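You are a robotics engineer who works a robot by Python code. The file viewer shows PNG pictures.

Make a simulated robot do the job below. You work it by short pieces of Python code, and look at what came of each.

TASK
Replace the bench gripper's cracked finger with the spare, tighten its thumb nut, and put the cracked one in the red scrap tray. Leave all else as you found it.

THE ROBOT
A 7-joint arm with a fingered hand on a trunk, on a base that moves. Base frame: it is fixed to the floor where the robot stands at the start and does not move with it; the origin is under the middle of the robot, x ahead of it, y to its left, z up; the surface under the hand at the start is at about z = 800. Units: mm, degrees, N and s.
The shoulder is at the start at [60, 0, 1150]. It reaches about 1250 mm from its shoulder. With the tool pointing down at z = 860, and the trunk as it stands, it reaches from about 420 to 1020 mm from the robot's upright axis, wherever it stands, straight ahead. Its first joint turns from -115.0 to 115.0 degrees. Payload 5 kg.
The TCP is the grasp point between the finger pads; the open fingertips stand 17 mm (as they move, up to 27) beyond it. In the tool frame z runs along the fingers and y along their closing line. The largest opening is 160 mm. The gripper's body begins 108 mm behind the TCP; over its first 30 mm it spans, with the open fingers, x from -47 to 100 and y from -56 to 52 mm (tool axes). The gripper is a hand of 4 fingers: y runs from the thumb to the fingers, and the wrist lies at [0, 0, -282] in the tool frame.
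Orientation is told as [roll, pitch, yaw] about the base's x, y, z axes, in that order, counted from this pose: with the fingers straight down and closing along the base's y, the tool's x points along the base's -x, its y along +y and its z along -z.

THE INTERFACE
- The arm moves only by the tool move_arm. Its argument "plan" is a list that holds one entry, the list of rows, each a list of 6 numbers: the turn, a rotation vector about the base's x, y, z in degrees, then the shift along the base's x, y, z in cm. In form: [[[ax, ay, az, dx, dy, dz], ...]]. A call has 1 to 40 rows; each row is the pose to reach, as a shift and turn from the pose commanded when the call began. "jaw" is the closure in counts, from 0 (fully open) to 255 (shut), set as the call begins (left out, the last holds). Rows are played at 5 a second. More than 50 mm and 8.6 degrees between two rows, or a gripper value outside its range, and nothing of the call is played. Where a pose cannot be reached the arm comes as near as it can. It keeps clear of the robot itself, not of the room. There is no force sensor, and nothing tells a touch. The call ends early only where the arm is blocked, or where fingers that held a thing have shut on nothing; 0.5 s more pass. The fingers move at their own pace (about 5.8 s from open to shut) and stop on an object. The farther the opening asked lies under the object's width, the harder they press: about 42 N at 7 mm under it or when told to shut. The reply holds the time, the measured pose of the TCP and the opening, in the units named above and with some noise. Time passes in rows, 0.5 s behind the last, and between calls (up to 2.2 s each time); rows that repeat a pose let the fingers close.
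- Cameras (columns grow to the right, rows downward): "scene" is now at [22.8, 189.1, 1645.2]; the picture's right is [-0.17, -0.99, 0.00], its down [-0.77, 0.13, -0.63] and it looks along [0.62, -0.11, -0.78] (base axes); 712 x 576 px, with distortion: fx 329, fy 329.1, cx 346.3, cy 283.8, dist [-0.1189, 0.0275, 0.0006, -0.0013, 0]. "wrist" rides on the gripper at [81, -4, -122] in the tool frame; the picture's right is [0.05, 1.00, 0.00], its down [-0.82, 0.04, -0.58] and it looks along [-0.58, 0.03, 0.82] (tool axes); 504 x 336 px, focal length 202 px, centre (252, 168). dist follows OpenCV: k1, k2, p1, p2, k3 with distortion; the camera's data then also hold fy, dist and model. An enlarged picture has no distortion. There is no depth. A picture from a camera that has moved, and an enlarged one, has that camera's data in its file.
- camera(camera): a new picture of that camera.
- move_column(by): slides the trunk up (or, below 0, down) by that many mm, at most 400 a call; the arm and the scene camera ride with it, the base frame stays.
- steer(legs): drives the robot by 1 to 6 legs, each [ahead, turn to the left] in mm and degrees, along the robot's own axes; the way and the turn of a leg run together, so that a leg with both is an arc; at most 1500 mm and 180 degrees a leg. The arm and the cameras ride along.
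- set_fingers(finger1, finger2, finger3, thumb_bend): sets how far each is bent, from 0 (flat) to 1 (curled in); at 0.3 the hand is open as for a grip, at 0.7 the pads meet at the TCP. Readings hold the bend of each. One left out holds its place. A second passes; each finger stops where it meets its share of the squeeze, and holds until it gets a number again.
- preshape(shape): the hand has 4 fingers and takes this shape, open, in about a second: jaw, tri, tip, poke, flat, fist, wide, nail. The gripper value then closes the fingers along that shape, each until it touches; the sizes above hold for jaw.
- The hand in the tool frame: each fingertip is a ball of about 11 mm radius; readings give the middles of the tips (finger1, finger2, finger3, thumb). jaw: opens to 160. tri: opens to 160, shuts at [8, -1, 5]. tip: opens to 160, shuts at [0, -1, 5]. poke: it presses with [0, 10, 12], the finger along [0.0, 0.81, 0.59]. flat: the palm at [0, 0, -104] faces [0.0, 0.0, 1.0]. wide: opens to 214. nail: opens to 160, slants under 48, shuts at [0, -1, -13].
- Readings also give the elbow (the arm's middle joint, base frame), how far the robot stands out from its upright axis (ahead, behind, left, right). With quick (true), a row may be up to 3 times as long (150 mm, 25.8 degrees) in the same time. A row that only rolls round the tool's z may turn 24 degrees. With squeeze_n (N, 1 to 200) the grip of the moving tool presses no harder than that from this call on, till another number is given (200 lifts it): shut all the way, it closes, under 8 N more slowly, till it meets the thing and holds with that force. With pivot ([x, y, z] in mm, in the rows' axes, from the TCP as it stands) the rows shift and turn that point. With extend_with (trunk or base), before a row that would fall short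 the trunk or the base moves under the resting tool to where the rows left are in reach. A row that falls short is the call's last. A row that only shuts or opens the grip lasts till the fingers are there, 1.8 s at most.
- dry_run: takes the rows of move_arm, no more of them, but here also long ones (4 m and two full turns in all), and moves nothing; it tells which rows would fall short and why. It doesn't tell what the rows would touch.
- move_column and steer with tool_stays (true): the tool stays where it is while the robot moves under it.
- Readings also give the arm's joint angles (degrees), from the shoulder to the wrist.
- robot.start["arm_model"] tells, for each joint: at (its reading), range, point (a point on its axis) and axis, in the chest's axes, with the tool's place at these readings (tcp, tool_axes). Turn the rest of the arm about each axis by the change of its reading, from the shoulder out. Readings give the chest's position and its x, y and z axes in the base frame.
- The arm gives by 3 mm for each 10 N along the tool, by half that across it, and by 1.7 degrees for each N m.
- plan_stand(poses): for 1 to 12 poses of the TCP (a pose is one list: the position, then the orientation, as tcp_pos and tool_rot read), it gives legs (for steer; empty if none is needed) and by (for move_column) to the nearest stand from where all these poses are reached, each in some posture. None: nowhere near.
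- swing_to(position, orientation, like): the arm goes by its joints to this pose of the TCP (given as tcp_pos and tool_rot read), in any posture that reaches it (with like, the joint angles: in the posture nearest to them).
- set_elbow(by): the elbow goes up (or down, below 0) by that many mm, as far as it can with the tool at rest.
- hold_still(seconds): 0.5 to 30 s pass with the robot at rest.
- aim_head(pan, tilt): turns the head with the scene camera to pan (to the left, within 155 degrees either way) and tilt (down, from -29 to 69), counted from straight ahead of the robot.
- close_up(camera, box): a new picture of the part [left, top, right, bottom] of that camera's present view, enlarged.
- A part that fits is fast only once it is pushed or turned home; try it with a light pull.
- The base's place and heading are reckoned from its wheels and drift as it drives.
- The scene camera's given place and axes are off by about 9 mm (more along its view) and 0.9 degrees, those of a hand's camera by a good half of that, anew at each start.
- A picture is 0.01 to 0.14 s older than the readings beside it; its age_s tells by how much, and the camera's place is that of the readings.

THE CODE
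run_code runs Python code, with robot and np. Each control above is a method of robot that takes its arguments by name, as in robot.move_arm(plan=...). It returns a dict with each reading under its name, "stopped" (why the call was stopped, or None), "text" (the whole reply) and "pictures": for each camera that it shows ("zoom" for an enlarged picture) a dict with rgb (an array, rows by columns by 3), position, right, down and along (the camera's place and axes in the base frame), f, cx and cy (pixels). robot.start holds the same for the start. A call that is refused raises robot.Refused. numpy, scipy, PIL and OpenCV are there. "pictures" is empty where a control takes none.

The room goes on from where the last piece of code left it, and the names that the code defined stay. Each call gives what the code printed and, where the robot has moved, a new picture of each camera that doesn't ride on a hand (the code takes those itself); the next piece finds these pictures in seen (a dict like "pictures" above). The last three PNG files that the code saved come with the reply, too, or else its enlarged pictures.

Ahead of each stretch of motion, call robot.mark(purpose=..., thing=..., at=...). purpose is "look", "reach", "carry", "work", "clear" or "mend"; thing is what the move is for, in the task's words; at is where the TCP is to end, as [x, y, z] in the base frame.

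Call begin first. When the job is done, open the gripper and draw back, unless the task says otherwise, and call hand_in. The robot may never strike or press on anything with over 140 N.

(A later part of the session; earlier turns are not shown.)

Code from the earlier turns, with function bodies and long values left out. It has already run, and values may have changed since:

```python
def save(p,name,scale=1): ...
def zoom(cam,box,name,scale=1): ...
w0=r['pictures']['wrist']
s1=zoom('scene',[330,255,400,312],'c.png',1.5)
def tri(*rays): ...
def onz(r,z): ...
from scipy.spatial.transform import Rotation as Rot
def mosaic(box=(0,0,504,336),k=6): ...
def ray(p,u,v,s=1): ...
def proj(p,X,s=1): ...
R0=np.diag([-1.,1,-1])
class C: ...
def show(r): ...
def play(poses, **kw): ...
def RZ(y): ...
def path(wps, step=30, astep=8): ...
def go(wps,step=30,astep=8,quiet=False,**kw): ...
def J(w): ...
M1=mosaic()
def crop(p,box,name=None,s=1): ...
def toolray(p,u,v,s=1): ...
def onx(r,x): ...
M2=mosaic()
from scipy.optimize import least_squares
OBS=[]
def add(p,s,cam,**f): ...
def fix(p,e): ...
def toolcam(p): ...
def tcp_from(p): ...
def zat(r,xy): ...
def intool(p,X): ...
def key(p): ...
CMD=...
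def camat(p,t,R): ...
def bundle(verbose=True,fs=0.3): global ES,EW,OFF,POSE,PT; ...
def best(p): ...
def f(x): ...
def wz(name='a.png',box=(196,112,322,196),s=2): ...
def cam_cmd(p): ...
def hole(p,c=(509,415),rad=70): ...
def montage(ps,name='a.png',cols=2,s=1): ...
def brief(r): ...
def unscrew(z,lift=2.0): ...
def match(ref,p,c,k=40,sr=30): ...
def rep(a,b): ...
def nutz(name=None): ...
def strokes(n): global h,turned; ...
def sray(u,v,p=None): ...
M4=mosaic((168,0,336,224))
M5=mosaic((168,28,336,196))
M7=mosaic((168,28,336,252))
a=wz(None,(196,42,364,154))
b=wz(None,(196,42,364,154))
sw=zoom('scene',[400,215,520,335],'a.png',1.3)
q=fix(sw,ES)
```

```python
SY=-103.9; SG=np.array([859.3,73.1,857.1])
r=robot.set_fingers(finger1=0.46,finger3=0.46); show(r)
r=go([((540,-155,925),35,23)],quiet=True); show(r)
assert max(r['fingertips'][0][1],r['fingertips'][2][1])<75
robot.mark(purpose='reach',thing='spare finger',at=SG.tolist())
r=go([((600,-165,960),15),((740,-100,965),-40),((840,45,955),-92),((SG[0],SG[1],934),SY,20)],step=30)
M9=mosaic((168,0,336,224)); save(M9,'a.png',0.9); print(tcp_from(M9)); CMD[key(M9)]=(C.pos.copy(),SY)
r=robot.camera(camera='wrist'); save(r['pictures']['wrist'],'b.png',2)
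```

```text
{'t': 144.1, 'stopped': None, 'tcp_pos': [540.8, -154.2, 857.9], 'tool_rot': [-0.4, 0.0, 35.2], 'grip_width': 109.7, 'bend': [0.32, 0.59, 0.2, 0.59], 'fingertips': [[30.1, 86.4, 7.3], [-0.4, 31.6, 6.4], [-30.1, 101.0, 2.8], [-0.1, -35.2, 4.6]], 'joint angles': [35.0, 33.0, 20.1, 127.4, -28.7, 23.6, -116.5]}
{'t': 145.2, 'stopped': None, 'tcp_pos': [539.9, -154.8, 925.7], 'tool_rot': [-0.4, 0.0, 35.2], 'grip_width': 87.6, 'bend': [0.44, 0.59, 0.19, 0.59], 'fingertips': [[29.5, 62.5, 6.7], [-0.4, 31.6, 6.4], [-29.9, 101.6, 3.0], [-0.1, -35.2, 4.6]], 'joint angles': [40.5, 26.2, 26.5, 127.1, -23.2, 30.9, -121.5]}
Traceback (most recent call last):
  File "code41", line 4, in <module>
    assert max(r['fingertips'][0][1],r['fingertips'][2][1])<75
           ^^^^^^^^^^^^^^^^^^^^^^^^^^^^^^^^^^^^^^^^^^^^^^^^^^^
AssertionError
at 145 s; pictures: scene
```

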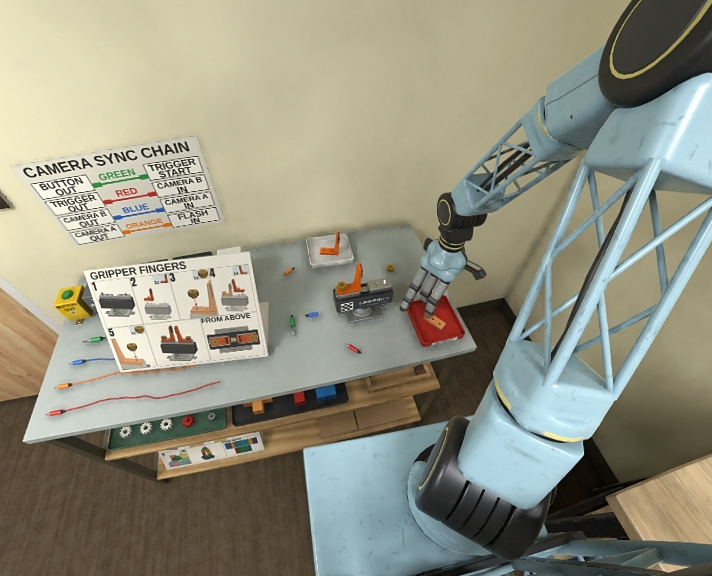

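```python
robot.mark(purpose='reach',thing='spare finger',at=SG.tolist())
r=robot.set_fingers(finger3=0.46); show(r); print(r['text'][:300])
r=go([((600,-165,960),15),((740,-100,965),-40)],step=30)
assert max(r['fingertips'][0][1],r['fingertips'][2][1])<75
r=go([((840,45,955),-92),((SG[0],SG[1],934),SY,20)],step=30)
M9=mosaic((168,0,336,224)); save(M9,'a.png',0.9); print(tcp_from(M9)); CMD[key(M9)]=(C.pos.copy(),SY)
r=robot.camera(camera='wrist'); save(r['pictures']['wrist'],'b.png',2)
```

```text
{'t': 146.5, 'stopped': None, 'tcp_pos': [539.7, -154.7, 926.0], 'tool_rot': [-0.4, 0.0, 35.2], 'grip_width': 83.6, 'bend': [0.46, 0.59, 0.24, 0.59], 'fingertips': [[30.0, 59.1, 6.7], [-0.4, 31.6, 6.4], [-29.9, 98.5, 3.5], [-0.1, -35.2, 4.6]], 'joint angles': [40.6, 26.2, 26.6, 127.0, -23.2, 31.0, -121.5]}
t: 146.5
tcp_pos: [539.7, -154.7, 926.0]
tool_rot: [-0.4, 0.0, 35.2]
grip_width: 83.6
shape: fingers
bend: [0.46, 0.59, 0.24, 0.59]
fingertips: [[30.0, 59.1, 6.7], [-0.4, 31.6, 6.4], [-29.9, 98.5, 3.5], [-0.1, -35.2, 4.6]]
joint angles: [40.6, 26.2, 26.6, 127.0, -23.2, 31.0, -121.5]
elbow: [266.3, -
{'t': 149.0, 'stopped': None, 'tcp_pos': [740.5, -99.9, 965.0], 'tool_rot': [-0.2, 0.2, -40.2], 'grip_width': 83.6, 'bend': [0.46, 0.59, 0.46, 0.59], 'fingertips': [[30.0, 59.1, 6.7], [-0.4, 31.6, 6.4], [-29.9, 58.1, 7.3], [0.1, -35.3, 5.2]], 'joint angles': [15.3, 35.8, 9.6, 97.9, -7.7, 47.2, -52.0]}
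{'t': 151.4, 'stopped': None, 'tcp_pos': [859.5, 74.1, 934.1], 'tool_rot': [-0.3, -0.3, -104.1], 'grip_width': 83.6, 'bend': [0.46, 0.59, 0.46, 0.59], 'fingertips': [[30.0, 59.1, 6.7], [-0.4, 31.6, 6.4], [-29.9, 58.1, 7.3], [0.1, -35.3, 5.2]], 'joint angles': [-8.5, 48.9, -5.4, 76.4, 4.7, 55.3, 16.3]}
(array([859.23,  72.77, 931.56]), array([  -0.35,   -0.27, -104.  ]))
at 151 s; pictures: scene, a.png, b.png
```

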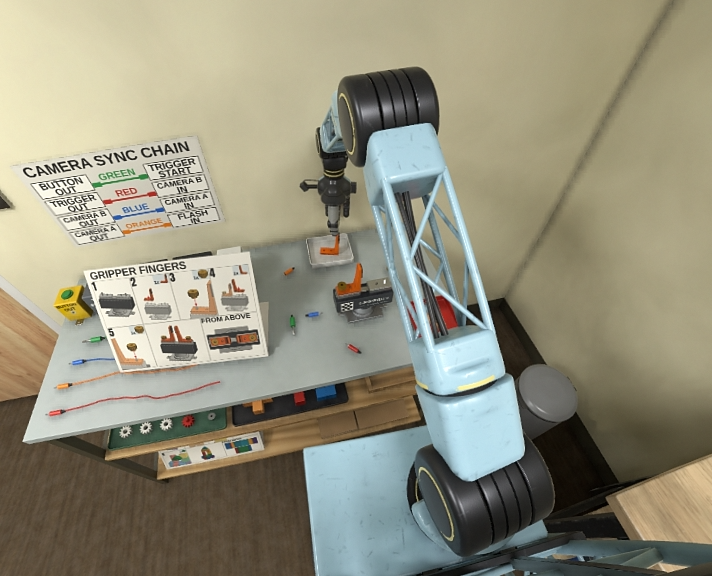

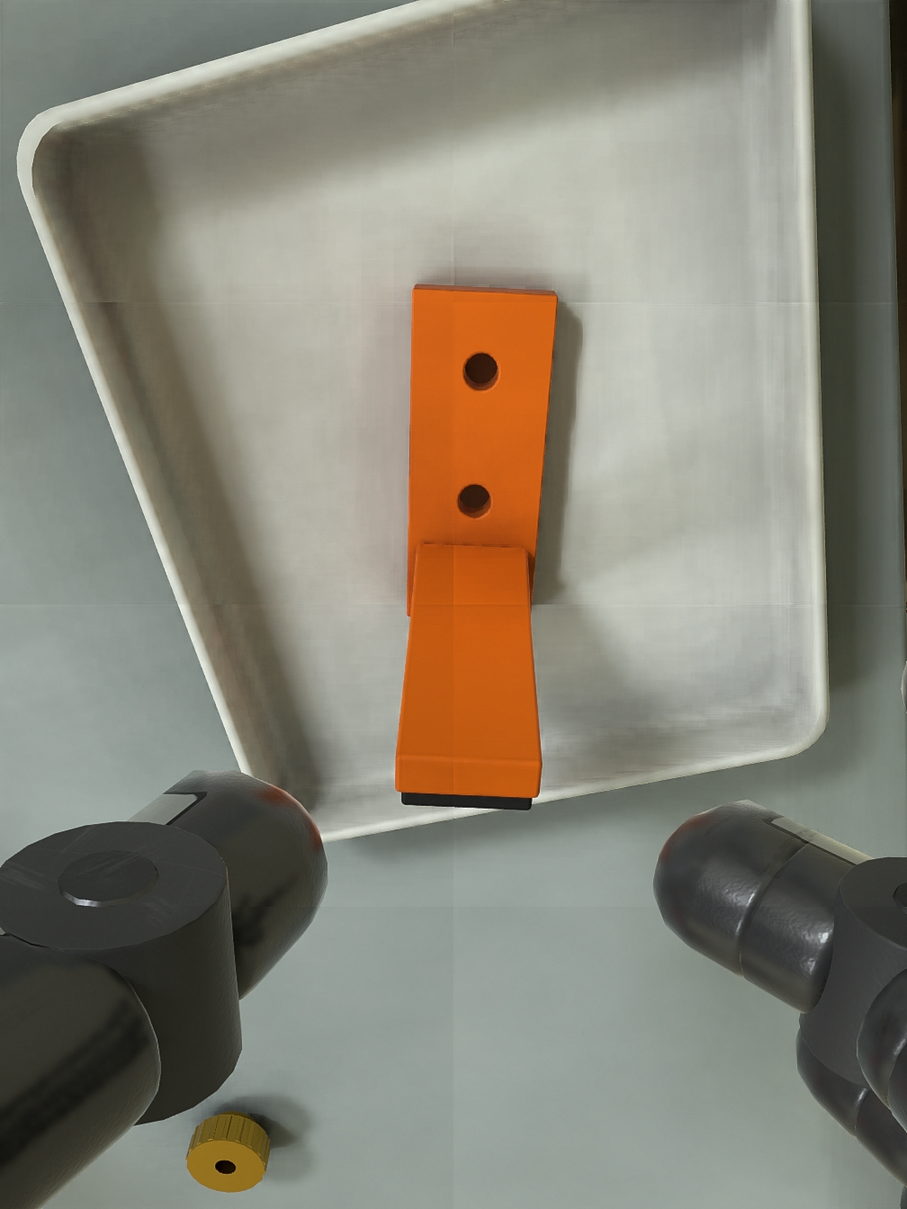

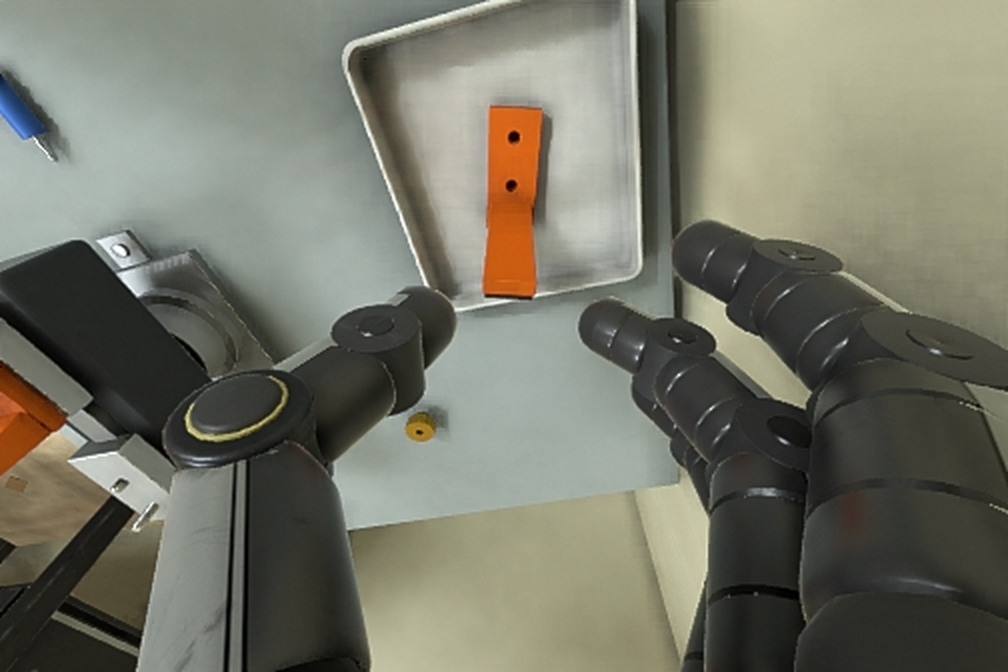

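```python
FM={'h1':(0,0,0),'h2':(-25.1,0,0),'eR':(14.1,13.9,0),'eL':(14.1,-13.9,0),'bR':(-34.9,12,0),'bL':(-34.9,-12,0),'toR':(-44.8,11.95,-80.7),'toL':(-44.8,-11.95,-80.7),'tiR':(-51.05,11.95,-80.7),'tiL':(-51.05,-11.95,-80.7)}
def pnp(p,s,**f):
    q=toolcam(p); X=np.array([FM[k] for k in f]); U=np.array(list(f.values()))
    so=least_squares(lambda x:(proj(q,Rot.from_rotvec(x[3:],degrees=True).apply(X)+x[:3],s)-U).ravel(),[45,0,60,0,0,0],loss='soft_l1')
    x=so.x; R=Rot.from_rotvec(x[3:],degrees=True)
    print('h1',x[:3],'rot',x[3:],'rms %.2f'%np.sqrt(np.mean(so.fun**2)),'grasp pt',R.apply([-45.8,0,-46])+x[:3]); return x
x4=pnp(M4,.9,toR=(562,741),toL=(417,736),tiR=(559,775),tiL=(417,770),bR=(541,536),bL=(431,533),eR=(572,281),eL=(429,276),h1=(497,359),h2=(490,488.5))
x9=pnp(M9,.9,toR=(542,762),toL=(396,757),tiR=(540,797),tiL=(396,792),bR=(527,548),bL=(417,544),eR=(557,295),eL=(413,289),h1=(480.5,372),h2=(473.5,501.5))
```

```text
h1 [ 45.16   0.5  123.  ] rot [-0.43 -0.26 -0.49] rms 0.53 grasp pt [-0.43  0.55 76.79]
h1 [ 43.12  -2.57 119.94] rot [-0.4   0.26 -0.23] rms 0.69 grasp pt [-2.88 -2.71 74.14]
at 151 s; pictures: none, as the robot has not moved
```

```python
Rt=RZ(SY).as_matrix()@R0
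SG=C.pos+Rt@np.array([-3.1,-3.0,74.3]); print(SG)
r=go([(SG+[0,0,52],SY,22),(SG+[0,0,14],SY,19),(SG,SY,7)])
M10=mosaic((168,28,336,252)); save(M10,'a.png',0.8); print(tcp_from(M10))
```

```text
[855.64  70.81 859.7 ]
{'t': 153.0, 'stopped': None, 'tcp_pos': [856.0, 70.4, 860.0], 'tool_rot': [-0.3, -0.2, -103.9], 'grip_width': 83.6, 'bend': [0.46, 0.59, 0.46, 0.59], 'fingertips': [[30.0, 59.1, 6.7], [-0.4, 31.6, 6.4], [-29.9, 58.1, 7.3], [0.1, -35.3, 5.2]], 'joint angles': [-8.1, 53.5, -4.9, 78.0, 5.1, 49.2, 15.7]}
(array([854.68,  69.63, 858.09]), array([  -0.26,   -0.21, -103.97]))
at 153 s; pictures: scene, a.png
```

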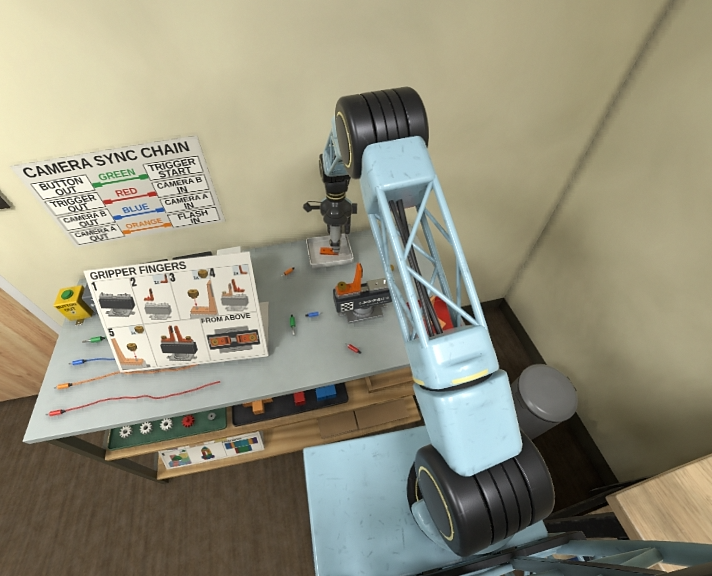

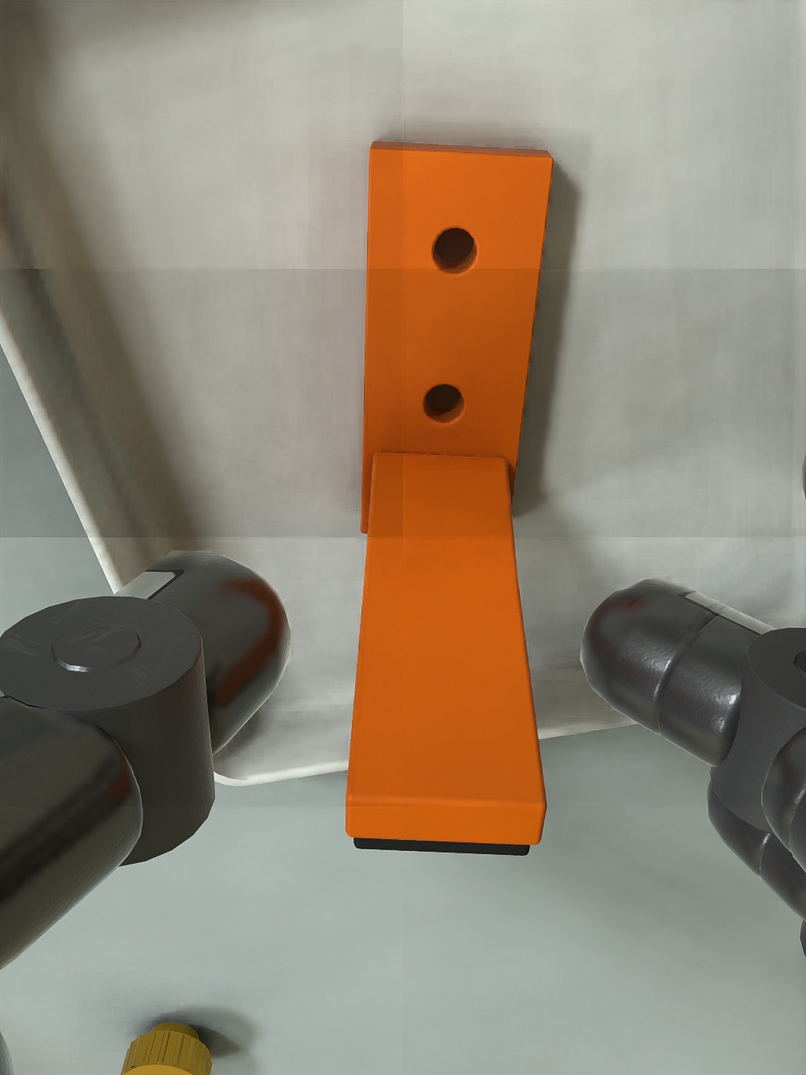

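```python
x10=pnp(M10,.8,toR=(547,805),toL=(346,797),tiR=(542,845),tiL=(346,837),bR=(506,457),bL=(375,453),eR=(553,159),eL=(371,150),h1=(454.5,250.5),h2=(443.5,403.5))
x7=pnp(M7,.8,toR=(568,825),toL=(367,822),tiR=(561,863),tiL=(366,861),bR=(499,476),bL=(368,473),eR=(545,181),eL=(363,173),h1=(448.5,270.5),h2=(438.5,422))
```

```text
h1 [46.91  0.58 45.79] rot [-0.43  0.04  0.04] rms 1.13 grasp pt [ 1.08  0.2  -0.18]
h1 [44.01 -0.35 44.59] rot [ 2.1  -0.76  0.12] rms 0.97 grasp pt [-1.18  1.25 -1.99]
at 153 s; pictures: none, as the robot has not moved
```

```python
r=robot.set_fingers(finger2=0.63,thumb_bend=0.63); show(r)
r=robot.set_fingers(finger2=0.70,thumb_bend=0.70); show(r)
M11=mosaic((168,28,336,252)); save(M11,'a.png',0.8)
```

```text
{'t': 153.8, 'stopped': None, 'tcp_pos': [856.2, 70.3, 859.8], 'tool_rot': [-0.3, -0.2, -103.9], 'grip_width': 76.4, 'bend': [0.46, 0.63, 0.46, 0.63], 'fingertips': [[30.0, 59.1, 6.7], [0.8, 25.1, 6.2], [-29.9, 58.1, 7.3], [-0.3, -26.5, 3.8]], 'joint angles': [-8.1, 53.4, -4.9, 78.0, 5.1, 49.1, 15.7]}
{'t': 155.1, 'stopped': None, 'tcp_pos': [856.6, 70.8, 860.2], 'tool_rot': [0.1, -0.2, -103.9], 'grip_width': 55.6, 'bend': [0.46, 0.56, 0.46, 0.72], 'fingertips': [[30.0, 59.1, 6.7], [-0.4, 34.7, 12.2], [-29.9, 58.1, 7.3], [-0.6, -5.6, 0.9]], 'joint angles': [-8.1, 53.2, -5.0, 78.4, 5.0, 48.6, 15.7]}
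at 155 s; pictures: scene, a.png
```

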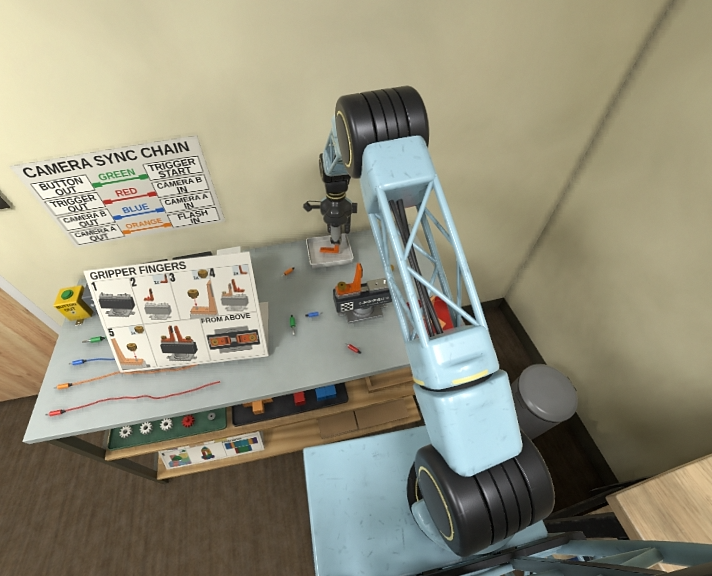

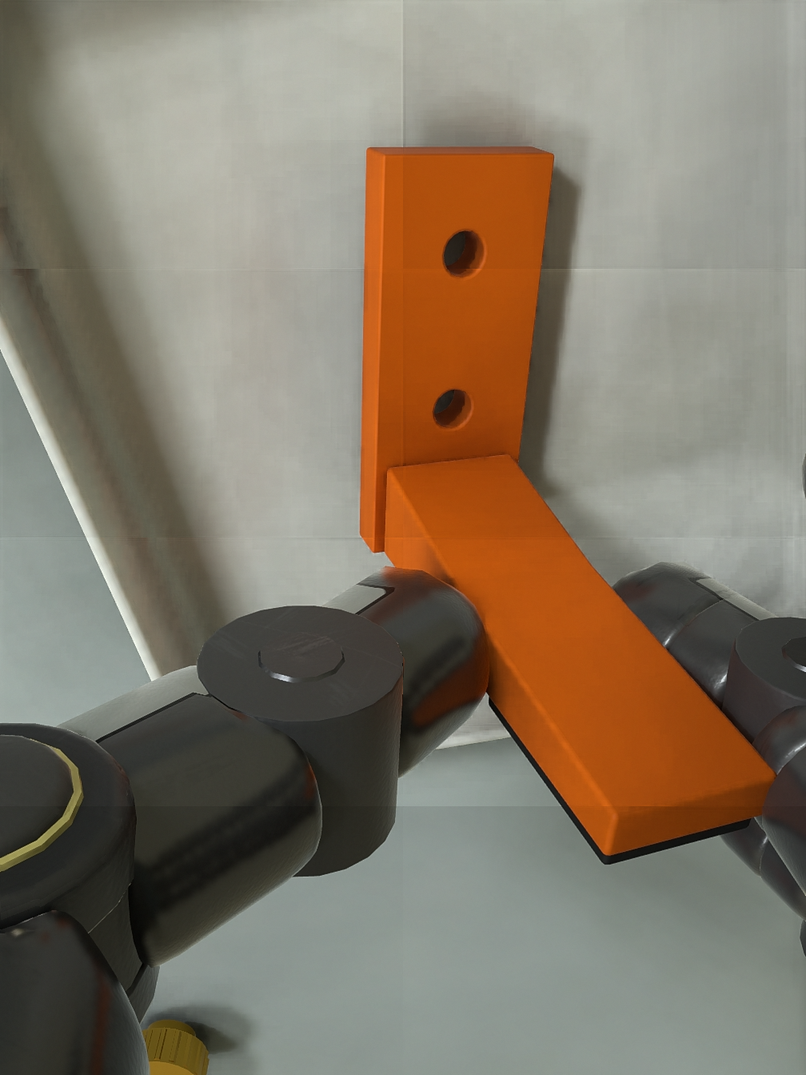

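```python
robot.mark(purpose='mend',thing='spare finger',at=SG.tolist())
r=robot.set_fingers(thumb_bend=0.645); show(r)
M11=mosaic((168,28,336,252)); save(M11,'a.png',0.8)
```

```text
{'t': 156.1, 'stopped': None, 'tcp_pos': [856.4, 72.4, 859.0], 'tool_rot': [-0.1, -0.2, -103.9], 'grip_width': 73.1, 'bend': [0.46, 0.56, 0.46, 0.64], 'fingertips': [[30.0, 59.1, 6.7], [-0.4, 34.7, 12.2], [-29.9, 58.1, 7.3], [0.5, -23.6, 3.7]], 'joint angles': [-8.1, 53.4, -4.9, 78.2, 5.1, 48.8, 15.7]}
at 156 s; pictures: scene, a.png
```

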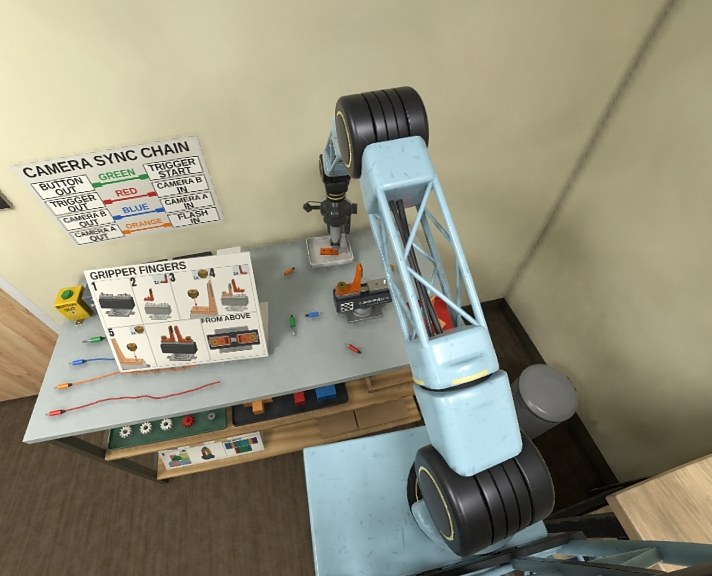

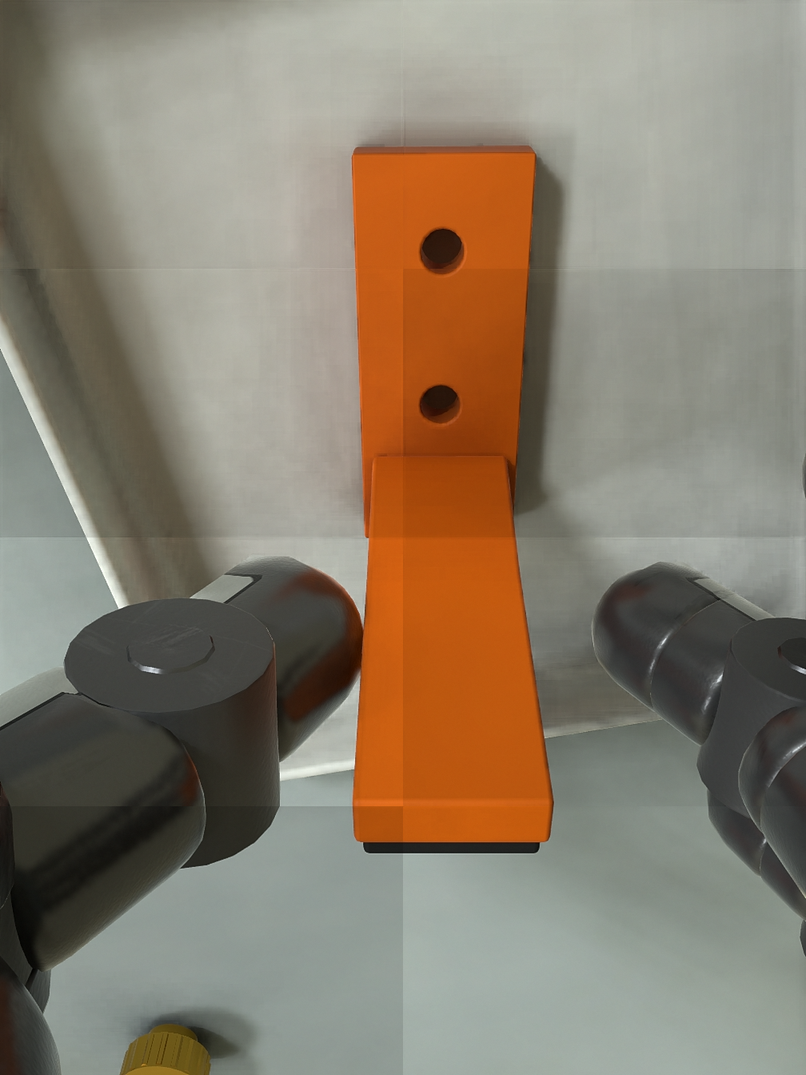

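```python
r=robot.set_fingers(finger2=0.70); show(r)
M11=mosaic((168,28,336,252)); save(M11,'a.png',0.8)
```

```text
{'t': 157.3, 'stopped': None, 'tcp_pos': [856.5, 72.3, 859.2], 'tool_rot': [-0.1, -0.2, -103.9], 'grip_width': 76.9, 'bend': [0.46, 0.68, 0.46, 0.63], 'fingertips': [[30.0, 59.1, 6.7], [-0.1, 13.9, 6.7], [-29.9, 58.1, 7.3], [-0.1, -28.1, 5.4]], 'joint angles': [-8.1, 53.3, -4.9, 78.2, 5.0, 48.8, 15.7]}
at 157 s; pictures: scene, a.png
```

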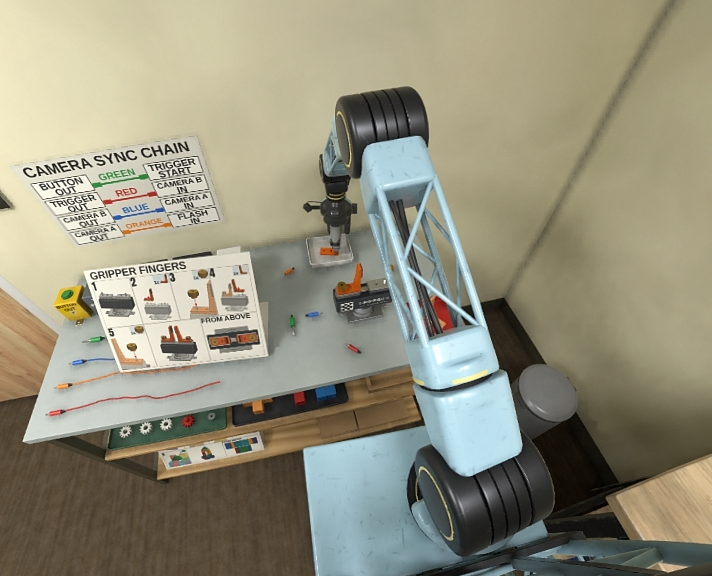

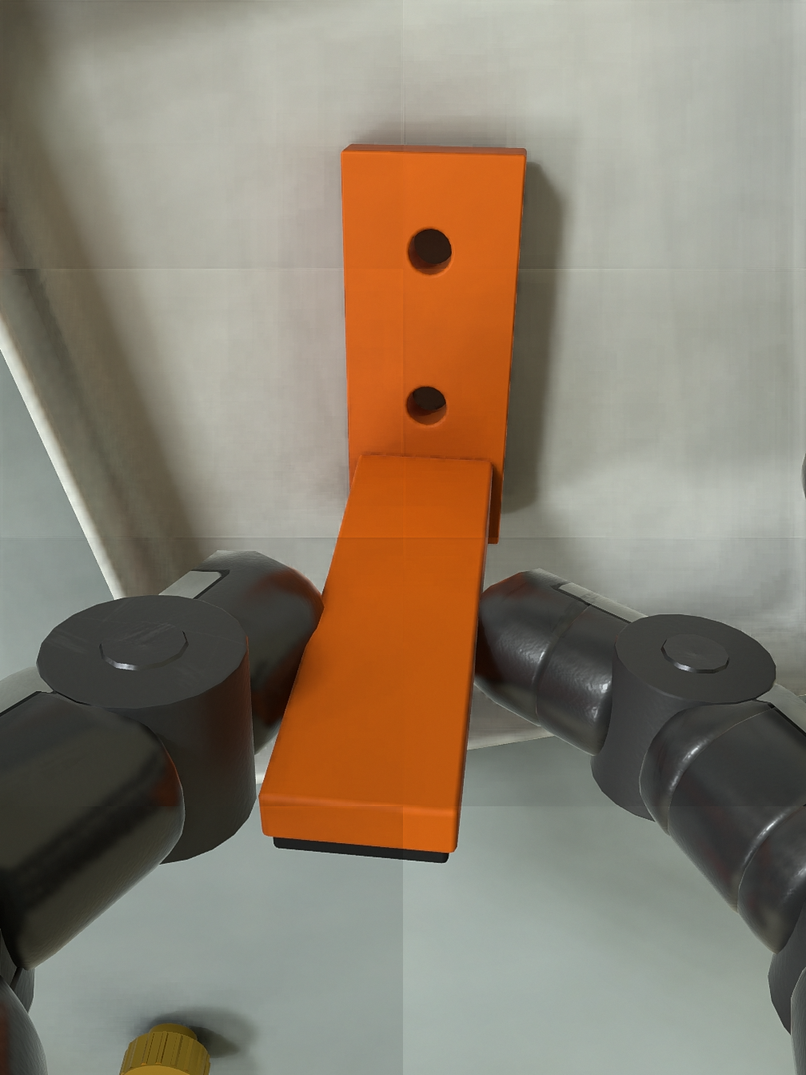

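```python
robot.mark(purpose='carry',thing='spare finger',at=[607,16,963])
r=go([(SG+[-1,0,16],SY,8),(SG+[-8,-2,55],SY,20)])
M12=mosaic((168,28,336,252)); save(M12,'a.png',1.0)
```

```text
{'t': 158.7, 'stopped': None, 'tcp_pos': [848.1, 68.4, 915.2], 'tool_rot': [0.0, -0.2, -103.9], 'grip_width': 74.6, 'bend': [0.46, 0.66, 0.46, 0.64], 'fingertips': [[30.0, 59.1, 6.7], [-0.1, 15.5, 8.1], [-29.9, 58.1, 7.3], [-0.5, -25.8, 5.1]], 'joint angles': [-8.2, 48.6, -5.2, 79.8, 4.7, 51.8, 15.8]}
at 159 s; pictures: scene, a.png
```

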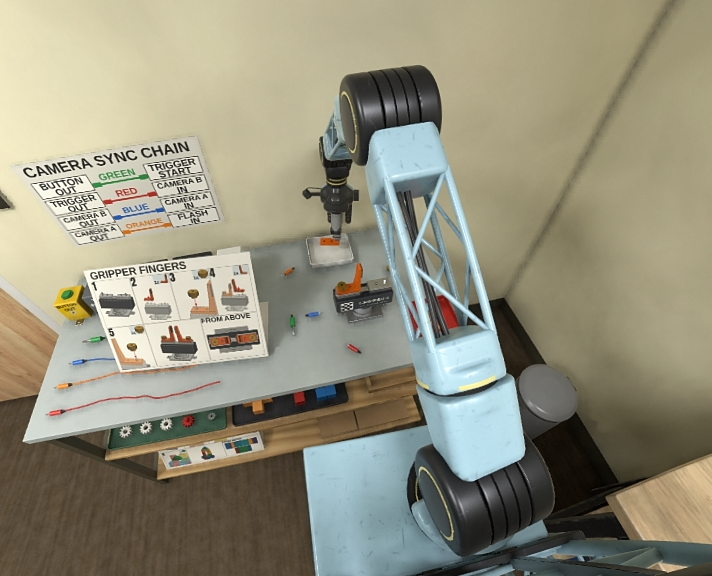

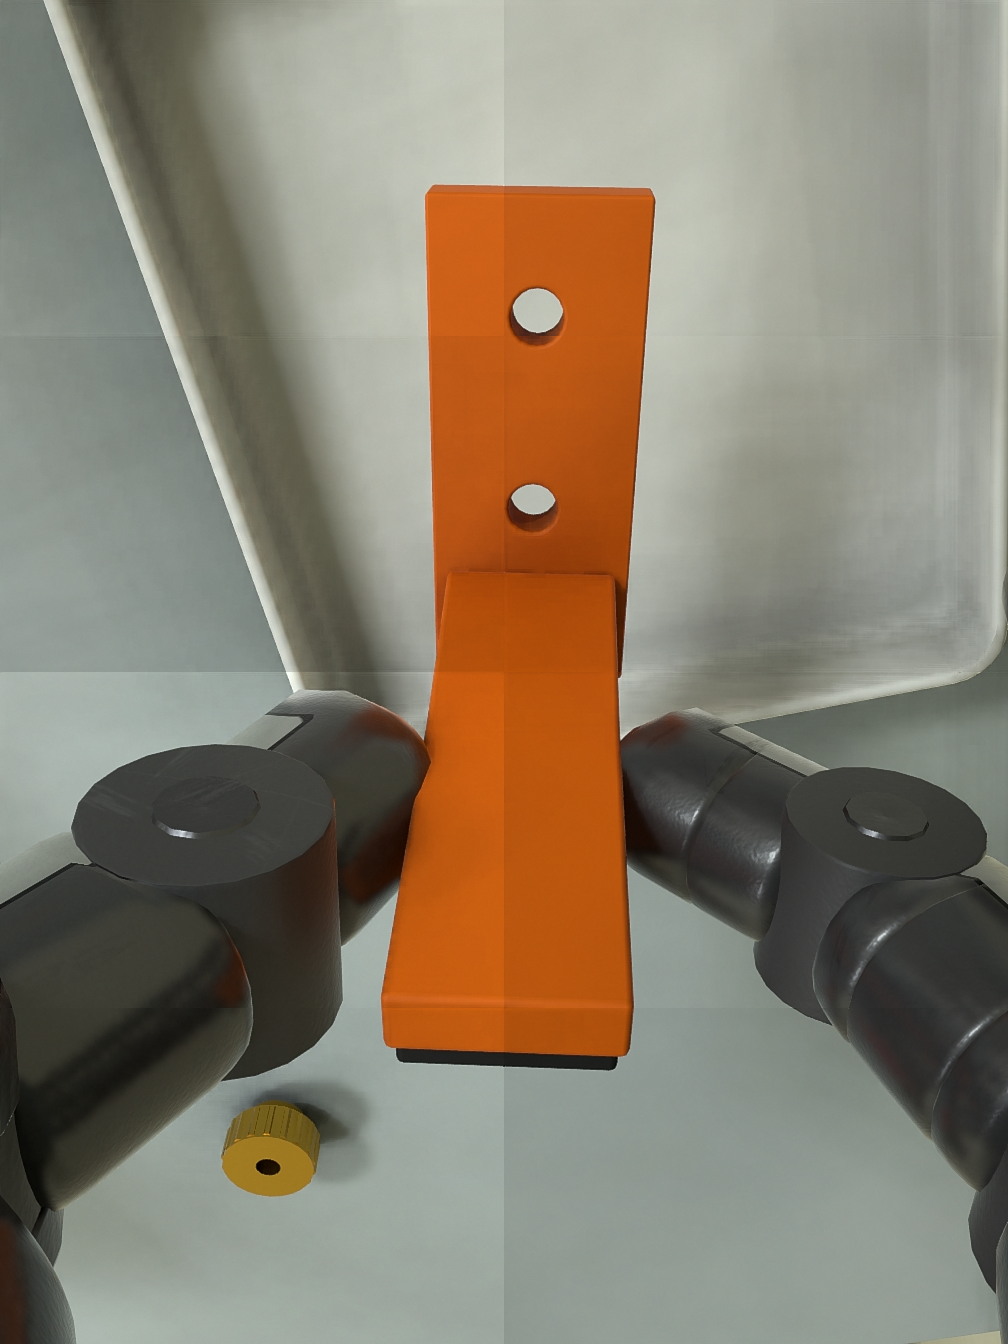

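```python
x12=pnp(M12,1,toR=(635,1003),toL=(382,994),tiR=(630,1056),tiL=(384,1047),bR=(614,575),bL=(448,572),eR=(655,196),eL=(426,193),h1=(537.5,318),h2=(532.5,508))
H1=np.array([608.85,-30.13,916.45]); Rtar=RZ(93.45).as_matrix()@R0
def place_pose(x,up):
    Rt=Rtar@Rot.from_rotvec(x[3:],degrees=True).as_matrix().T
    return H1+[0,0,up]-Rt@x[:3]-OFF, Rot.from_matrix(Rt@R0.T)
pt,Rp=place_pose(x12,32); print(pt,Rp.as_euler('xyz',degrees=True))
yp=Rp.as_euler('xyz',degrees=True)[2]; tilt=(RZ(-yp)*Rp).as_rotvec()
P=path([((800,20,990),-65),((710,-45,1030),15),((635,-40,1025),80),(pt+[0,-12,12],yp,18),(pt,yp,9)],30,8)
poses=[(p,RZ(y)*Rot.from_rotvec(tilt*min(1,(i+1)/20))) for i,(p,y) in enumerate(P)]
print(len(poses))
r=play(poses); C.yaw=yp; show(r)
M13=mosaic((168,28,336,252)); save(M13,'a.png',1.0); print(tcp_from(M13))
s13=zoom('scene',[335,240,415,315],'b.png',1.3)
```

```text
h1 [46.4  -3.45 45.73] rot [-2.13 -0.85 -1.93] rms 1.28 grasp pt [ 1.29 -3.64 -0.94]
[603.34  17.26 994.25] [-2.14  0.81 91.51]
30
{'t': 165.0, 'stopped': None, 'tcp_pos': [603.8, 17.5, 992.7], 'tool_rot': [-2.2, 0.7, 91.3], 'grip_width': 74.6, 'bend': [0.46, 0.66, 0.46, 0.64], 'fingertips': [[30.0, 59.1, 6.7], [-0.1, 15.5, 8.1], [-29.9, 58.1, 7.3], [-0.2, -25.0, 4.4]], 'joint angles': [31.6, 24.4, 40.2, 121.3, -25.8, 40.3, -155.9]}
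(array([602.55,  15.4 , 993.31]), array([-2.24,  0.88, 91.32]))
at 165 s; pictures: scene, a.png, b.png
```

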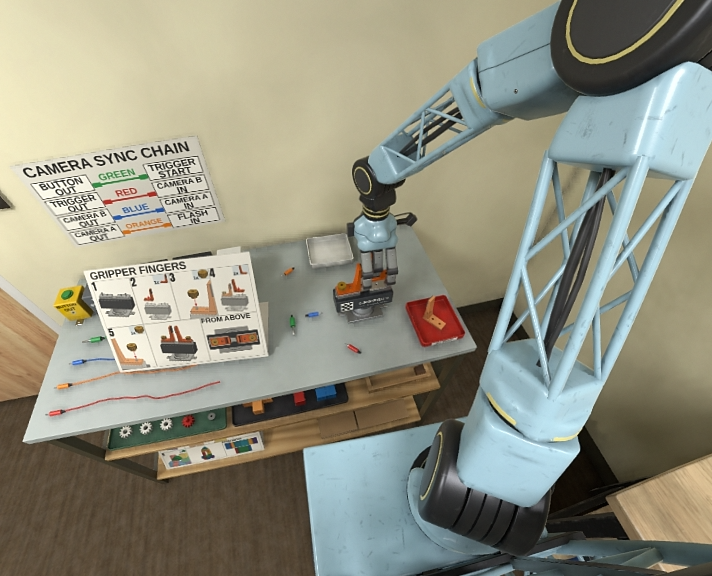

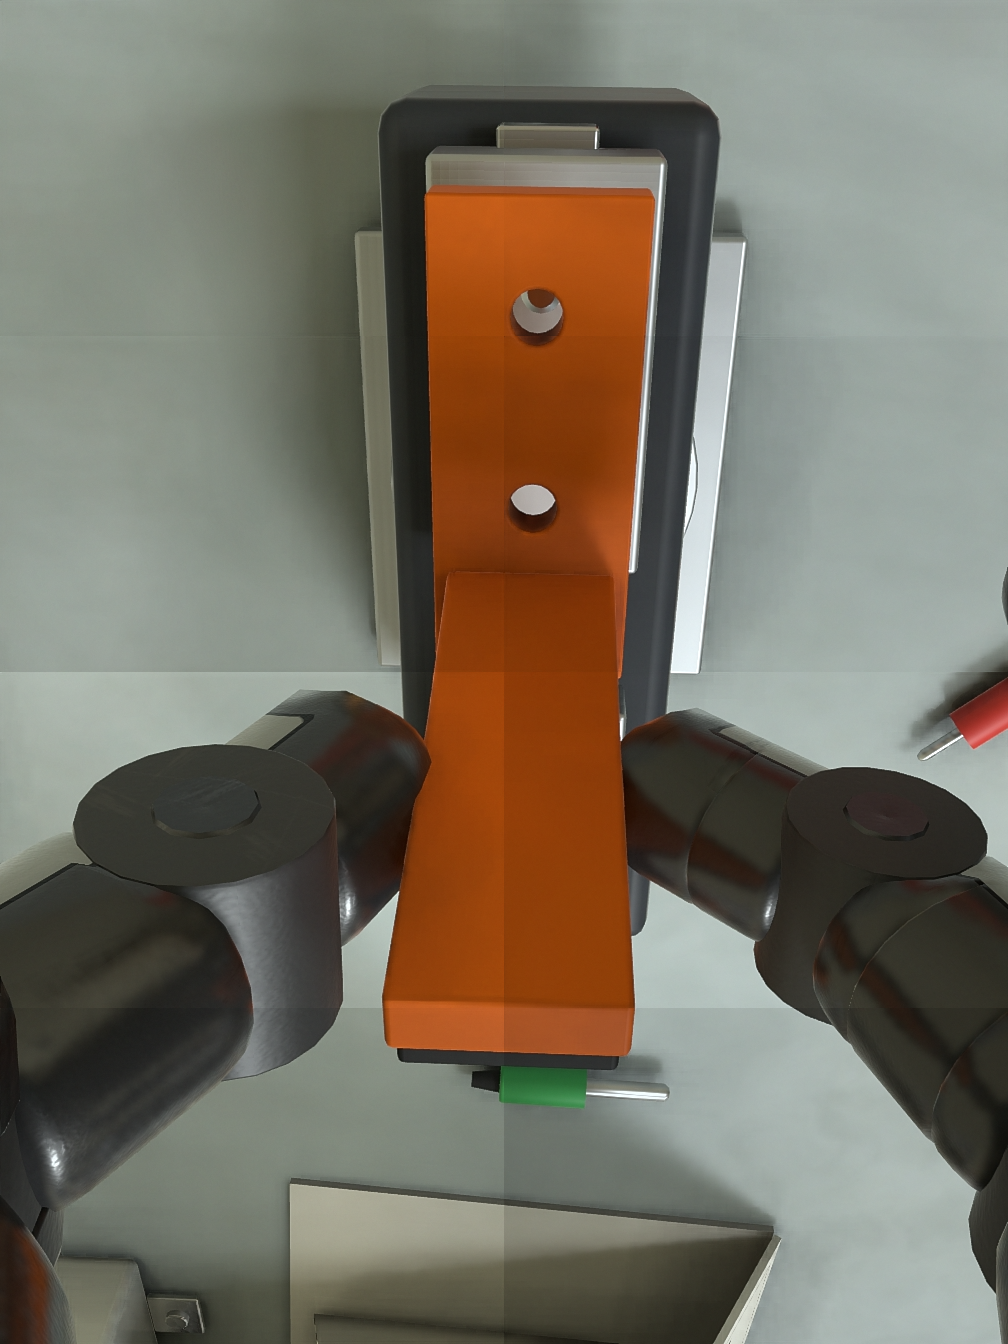

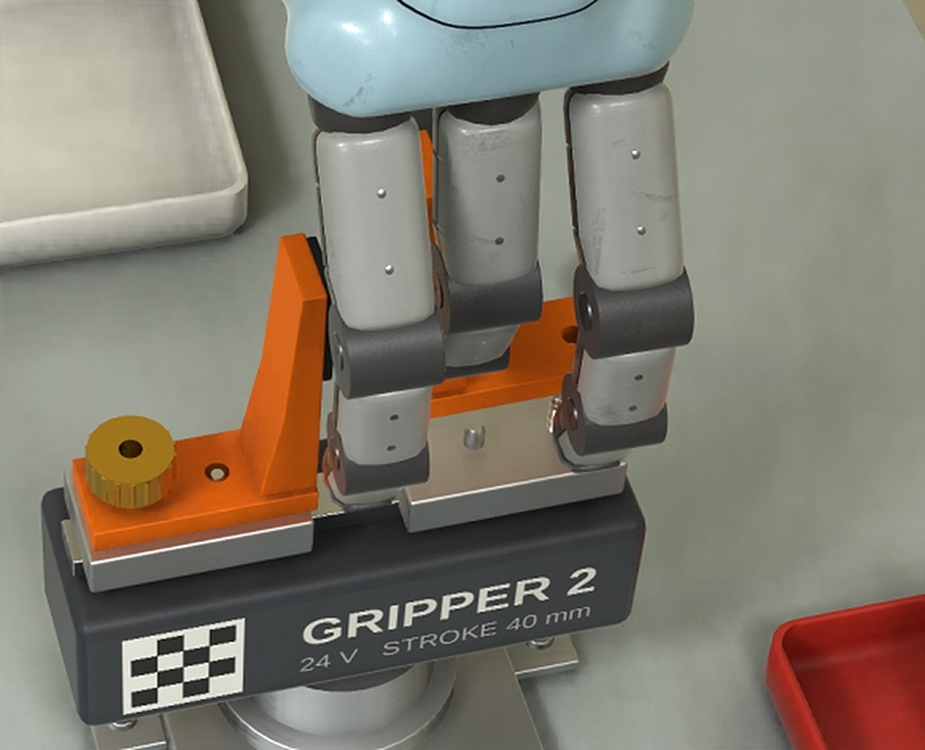

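```python
add(M4,0.9,'w',slR=(591,271),railR=(541,247),railL=(465,244),slRi=(560,589))
add(M5,1,'w',slR=(711,197),railR=(629,153),railL=(512,149),slRi=(655,654),plR=(758,265),plRf=(327,245),plL=(692,725),studR=(569.5,351.5),pinR=(553.5,521.5))
add(s1,1.5,'s',slR=(935,473),slRi=(604,534))
bundle(False)
for k in ('slR','slRi','railR','railL','studR','pinR','nutR'): print(k,PT[k])
def locate(p,s,**f):
    X=np.array([PT[k] for k in f]); U=np.array(list(f.values())); tm,em=tcp_from(p); Rm=Rot.from_euler('xyz',em,degrees=True)
    def res(x):
        t=tm+x[:3]; R=Rot.from_rotvec(x[3:],degrees=True)*Rm
        return np.r_[(proj(fix(camat(p,t,R),EW),X,s)-U).ravel(),x[:3]/1.2,x[3:]/.15]
    so=least_squares(res,np.zeros(6),loss='soft_l1'); x=so.x
    t=tm+x[:3]; R=Rot.from_rotvec(x[3:],degrees=True)*Rm
    print('tcp',t,'minus cmd',t-C.pos,R.as_euler('xyz',degrees=True),'res',so.fun[:-6]); return t,R
t,R=locate(M13,1,slR=(665,162),railR=(598,129),railL=(497,127),slRi=(635,571),plR=(745,238),plRf=(355,233),plL=(699,673),studR=(540.5,292))
x13=pnp(M13,1,toR=(636,1003),toL=(383,994),tiR=(631,1056),tiL=(385,1047),bR=(613,575),bL=(448,572),eR=(654.5,197),eL=(425,194),h1=(537,318.5),h2=(532.5,508.5))
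def report(t,R,x):
    Rt=R.as_matrix()@R0; Ro=Rt@Rot.from_rotvec(x[3:],degrees=True).as_matrix(); h1=t+Rt@x[:3]
    b1=h1+Ro@[0,0,7.5]; b2=h1+Ro@[-25,0,7.5]
    print('hole1 bottom - stud top',b1-PT['studR'],'hole2 bottom - pin top',b2-PT['pinR'],'rot err',Rot.from_matrix(Ro@Rtar.T).as_rotvec(degrees=True))
    return b1-PT['studR'],b2-PT['pinR']
e1,e2=report(t,R,x13)
```

```text
EW [-4.43 -0.97  1.29  0.23 -0.58  0.22 -0.05] [0.5  1.37 2.02 0.11 0.19 0.26 0.26] 
ES [ 3.64 -1.31  9.96  0.82  0.12  0.05  0.11] [3.51 3.49 5.53 0.21 0.21 0.27 0.32] OFF [-0.61 -0.69 -0.87] rms 0.8389706541607154 tip [-7.  -2.4]
view (array([ 627.3,  118. , 1086. ]), 0) [-0.27 -0.29  0.24  0.02 -0.03  0.02] vs meas [ 0.03  0.22 -0.15]
view (array([ 620.,   45., 1060.]), -60) [ 0.33  0.29  0.17  0.09  0.18 -0.12] vs meas [ 0.12 -0.72 -0.52]
view (array([ 612.,  -33., 1025.]), -130) [-0.13  0.17  0.46  0.25  0.05 -0.01] vs meas [1.39 0.7  0.23]
view (array([607.3, -29.6, 962. ]), -132) [-0.16 -0.03 -1.26  0.15  0.17 -0.03] vs meas [-0.29 -1.33  0.86]
view (array([ 607.1,   15.8, 1040. ]), 93.5) [-0.16  0.27 -0.08 -0.29 -0.44 -0.06] vs meas [-0.04  0.36  0.17]
view (array([606.9,  15.8, 963. ]), 93.5) [ 0.5  -0.48 -0.14 -0.13 -0.09 -0.29] vs meas [-1.    0.32 -0.41]
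big slRi s (604, 534) [3.79 0.75]
slR [592.49 -46.62 909.45]
slRi [588.59  17.51 909.36]
railR [602.16 -49.01 894.09]
railL [618.02 -47.9  894.33]
studR [609.06 -30.05 926.78]
pinR [607.59  -5.15 917.07]
nutR [609.   -30.18 935.04]
tcp [602.71  15.91 993.5 ] minus cmd [-0.63 -1.35 -0.75] [-2.29  0.88 91.24] res [-1.15 -2.76  0.54 -1.42  0.61  0.74 -0.12  0.75 -0.33  0.85  0.17 -0.21 -0.3  -0.48  0.14  0.79]
h1 [46.15 -3.63 45.9 ] rot [-2.03 -0.86 -1.96] rms 1.37 grasp pt [ 1.05 -3.71 -0.78]
hole1 bottom - stud top [ 0.16 -0.77 14.21] hole2 bottom - pin top [ 0.22 -0.71 23.9 ] rot err [-0.04 -0.25 -0.23]
at 165 s; pictures: none, as the robot has not moved
```

```python
def shift(d,n,dyaw=0,**kw):
    p0,Ra=C.pos.copy(),C.rot
    r=play([(p0+np.array(d)*i/n,RZ(dyaw*i/n)*Ra) for i in range(1,n+1)],**kw); C.yaw+=dyaw; brief(r); return r
r=shift([-0.2,0.75,-12.5],3,0.15)
M14=mosaic((168,28,336,140)); save(M14,'a.png',1.0)
c14=crop(M14,(400,100,740,560),'b.png',3)
```

```text
165.8 [603.6, 17.4, 981.9] [-2.2, 0.8, 91.4] 74.6 [0.46, 0.66, 0.46, 0.64] None
at 166 s; pictures: scene, a.png, b.png
```

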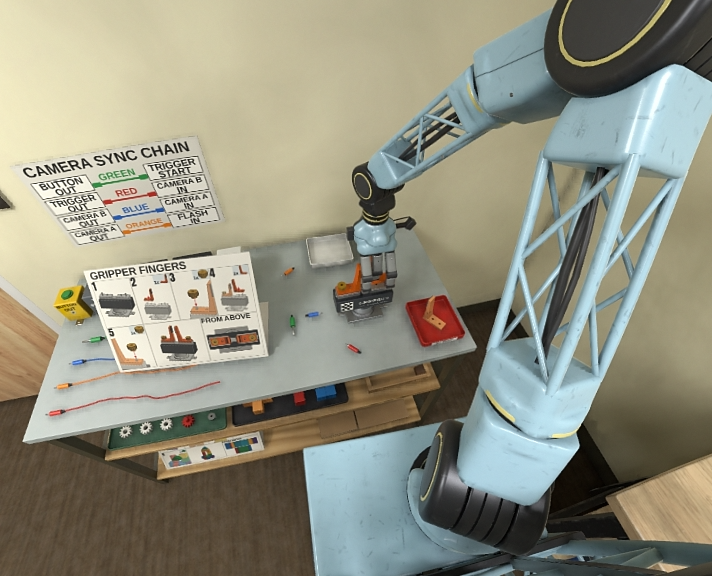

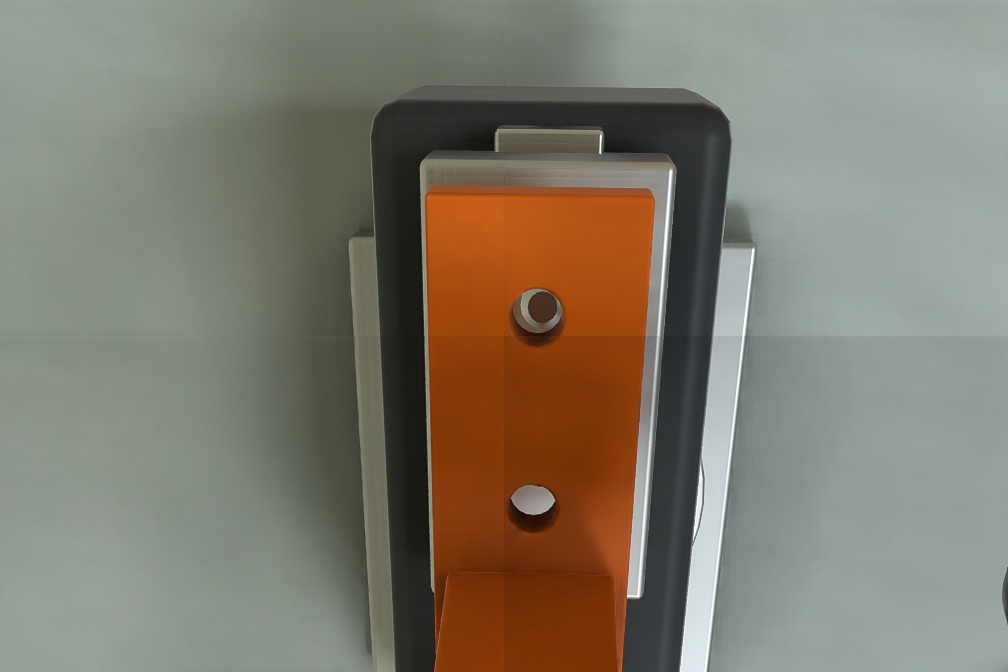

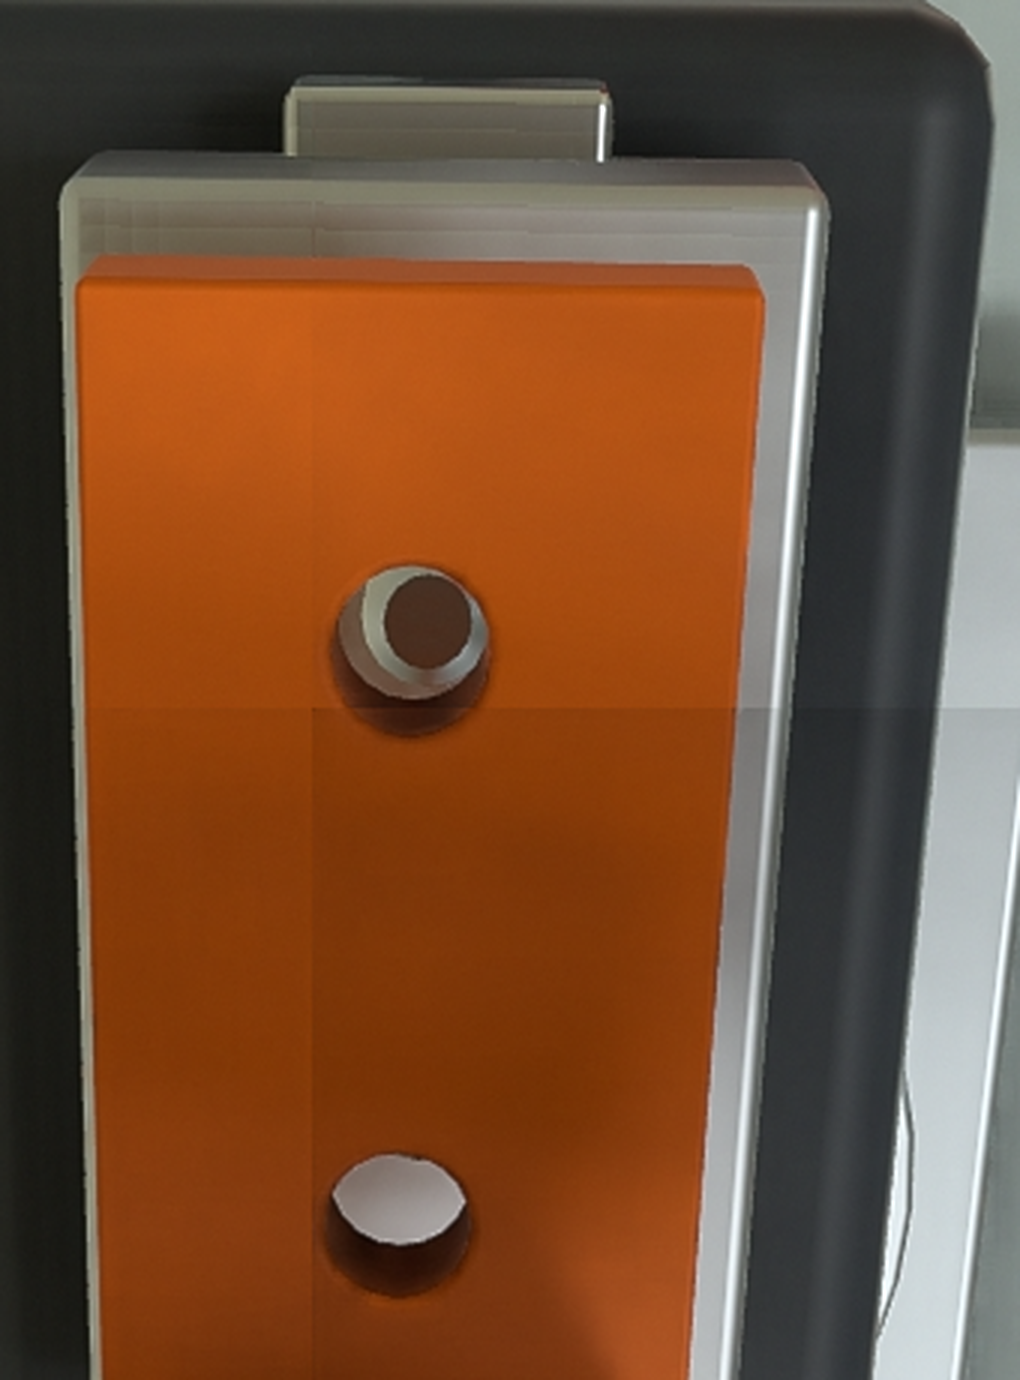

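```python
p0=C.pos.copy()
r=play([(p0+d,C.rot) for d in np.array([[-.7,.35,-1],[-.7,.35,-3],[-.7,.35,-5.5],[-.7,.35,-8],[-.7,.35,-10.3]])]); brief(r)
M15=mosaic((168,28,336,140))
c15=crop(M15,(400,100,740,560),'b.png',2.5)
```

```text
167.1 [601.9, 17.7, 971.0] [-2.3, 0.8, 91.4] 74.6 [0.46, 0.66, 0.46, 0.64] None
at 167 s; pictures: scene, b.png
```

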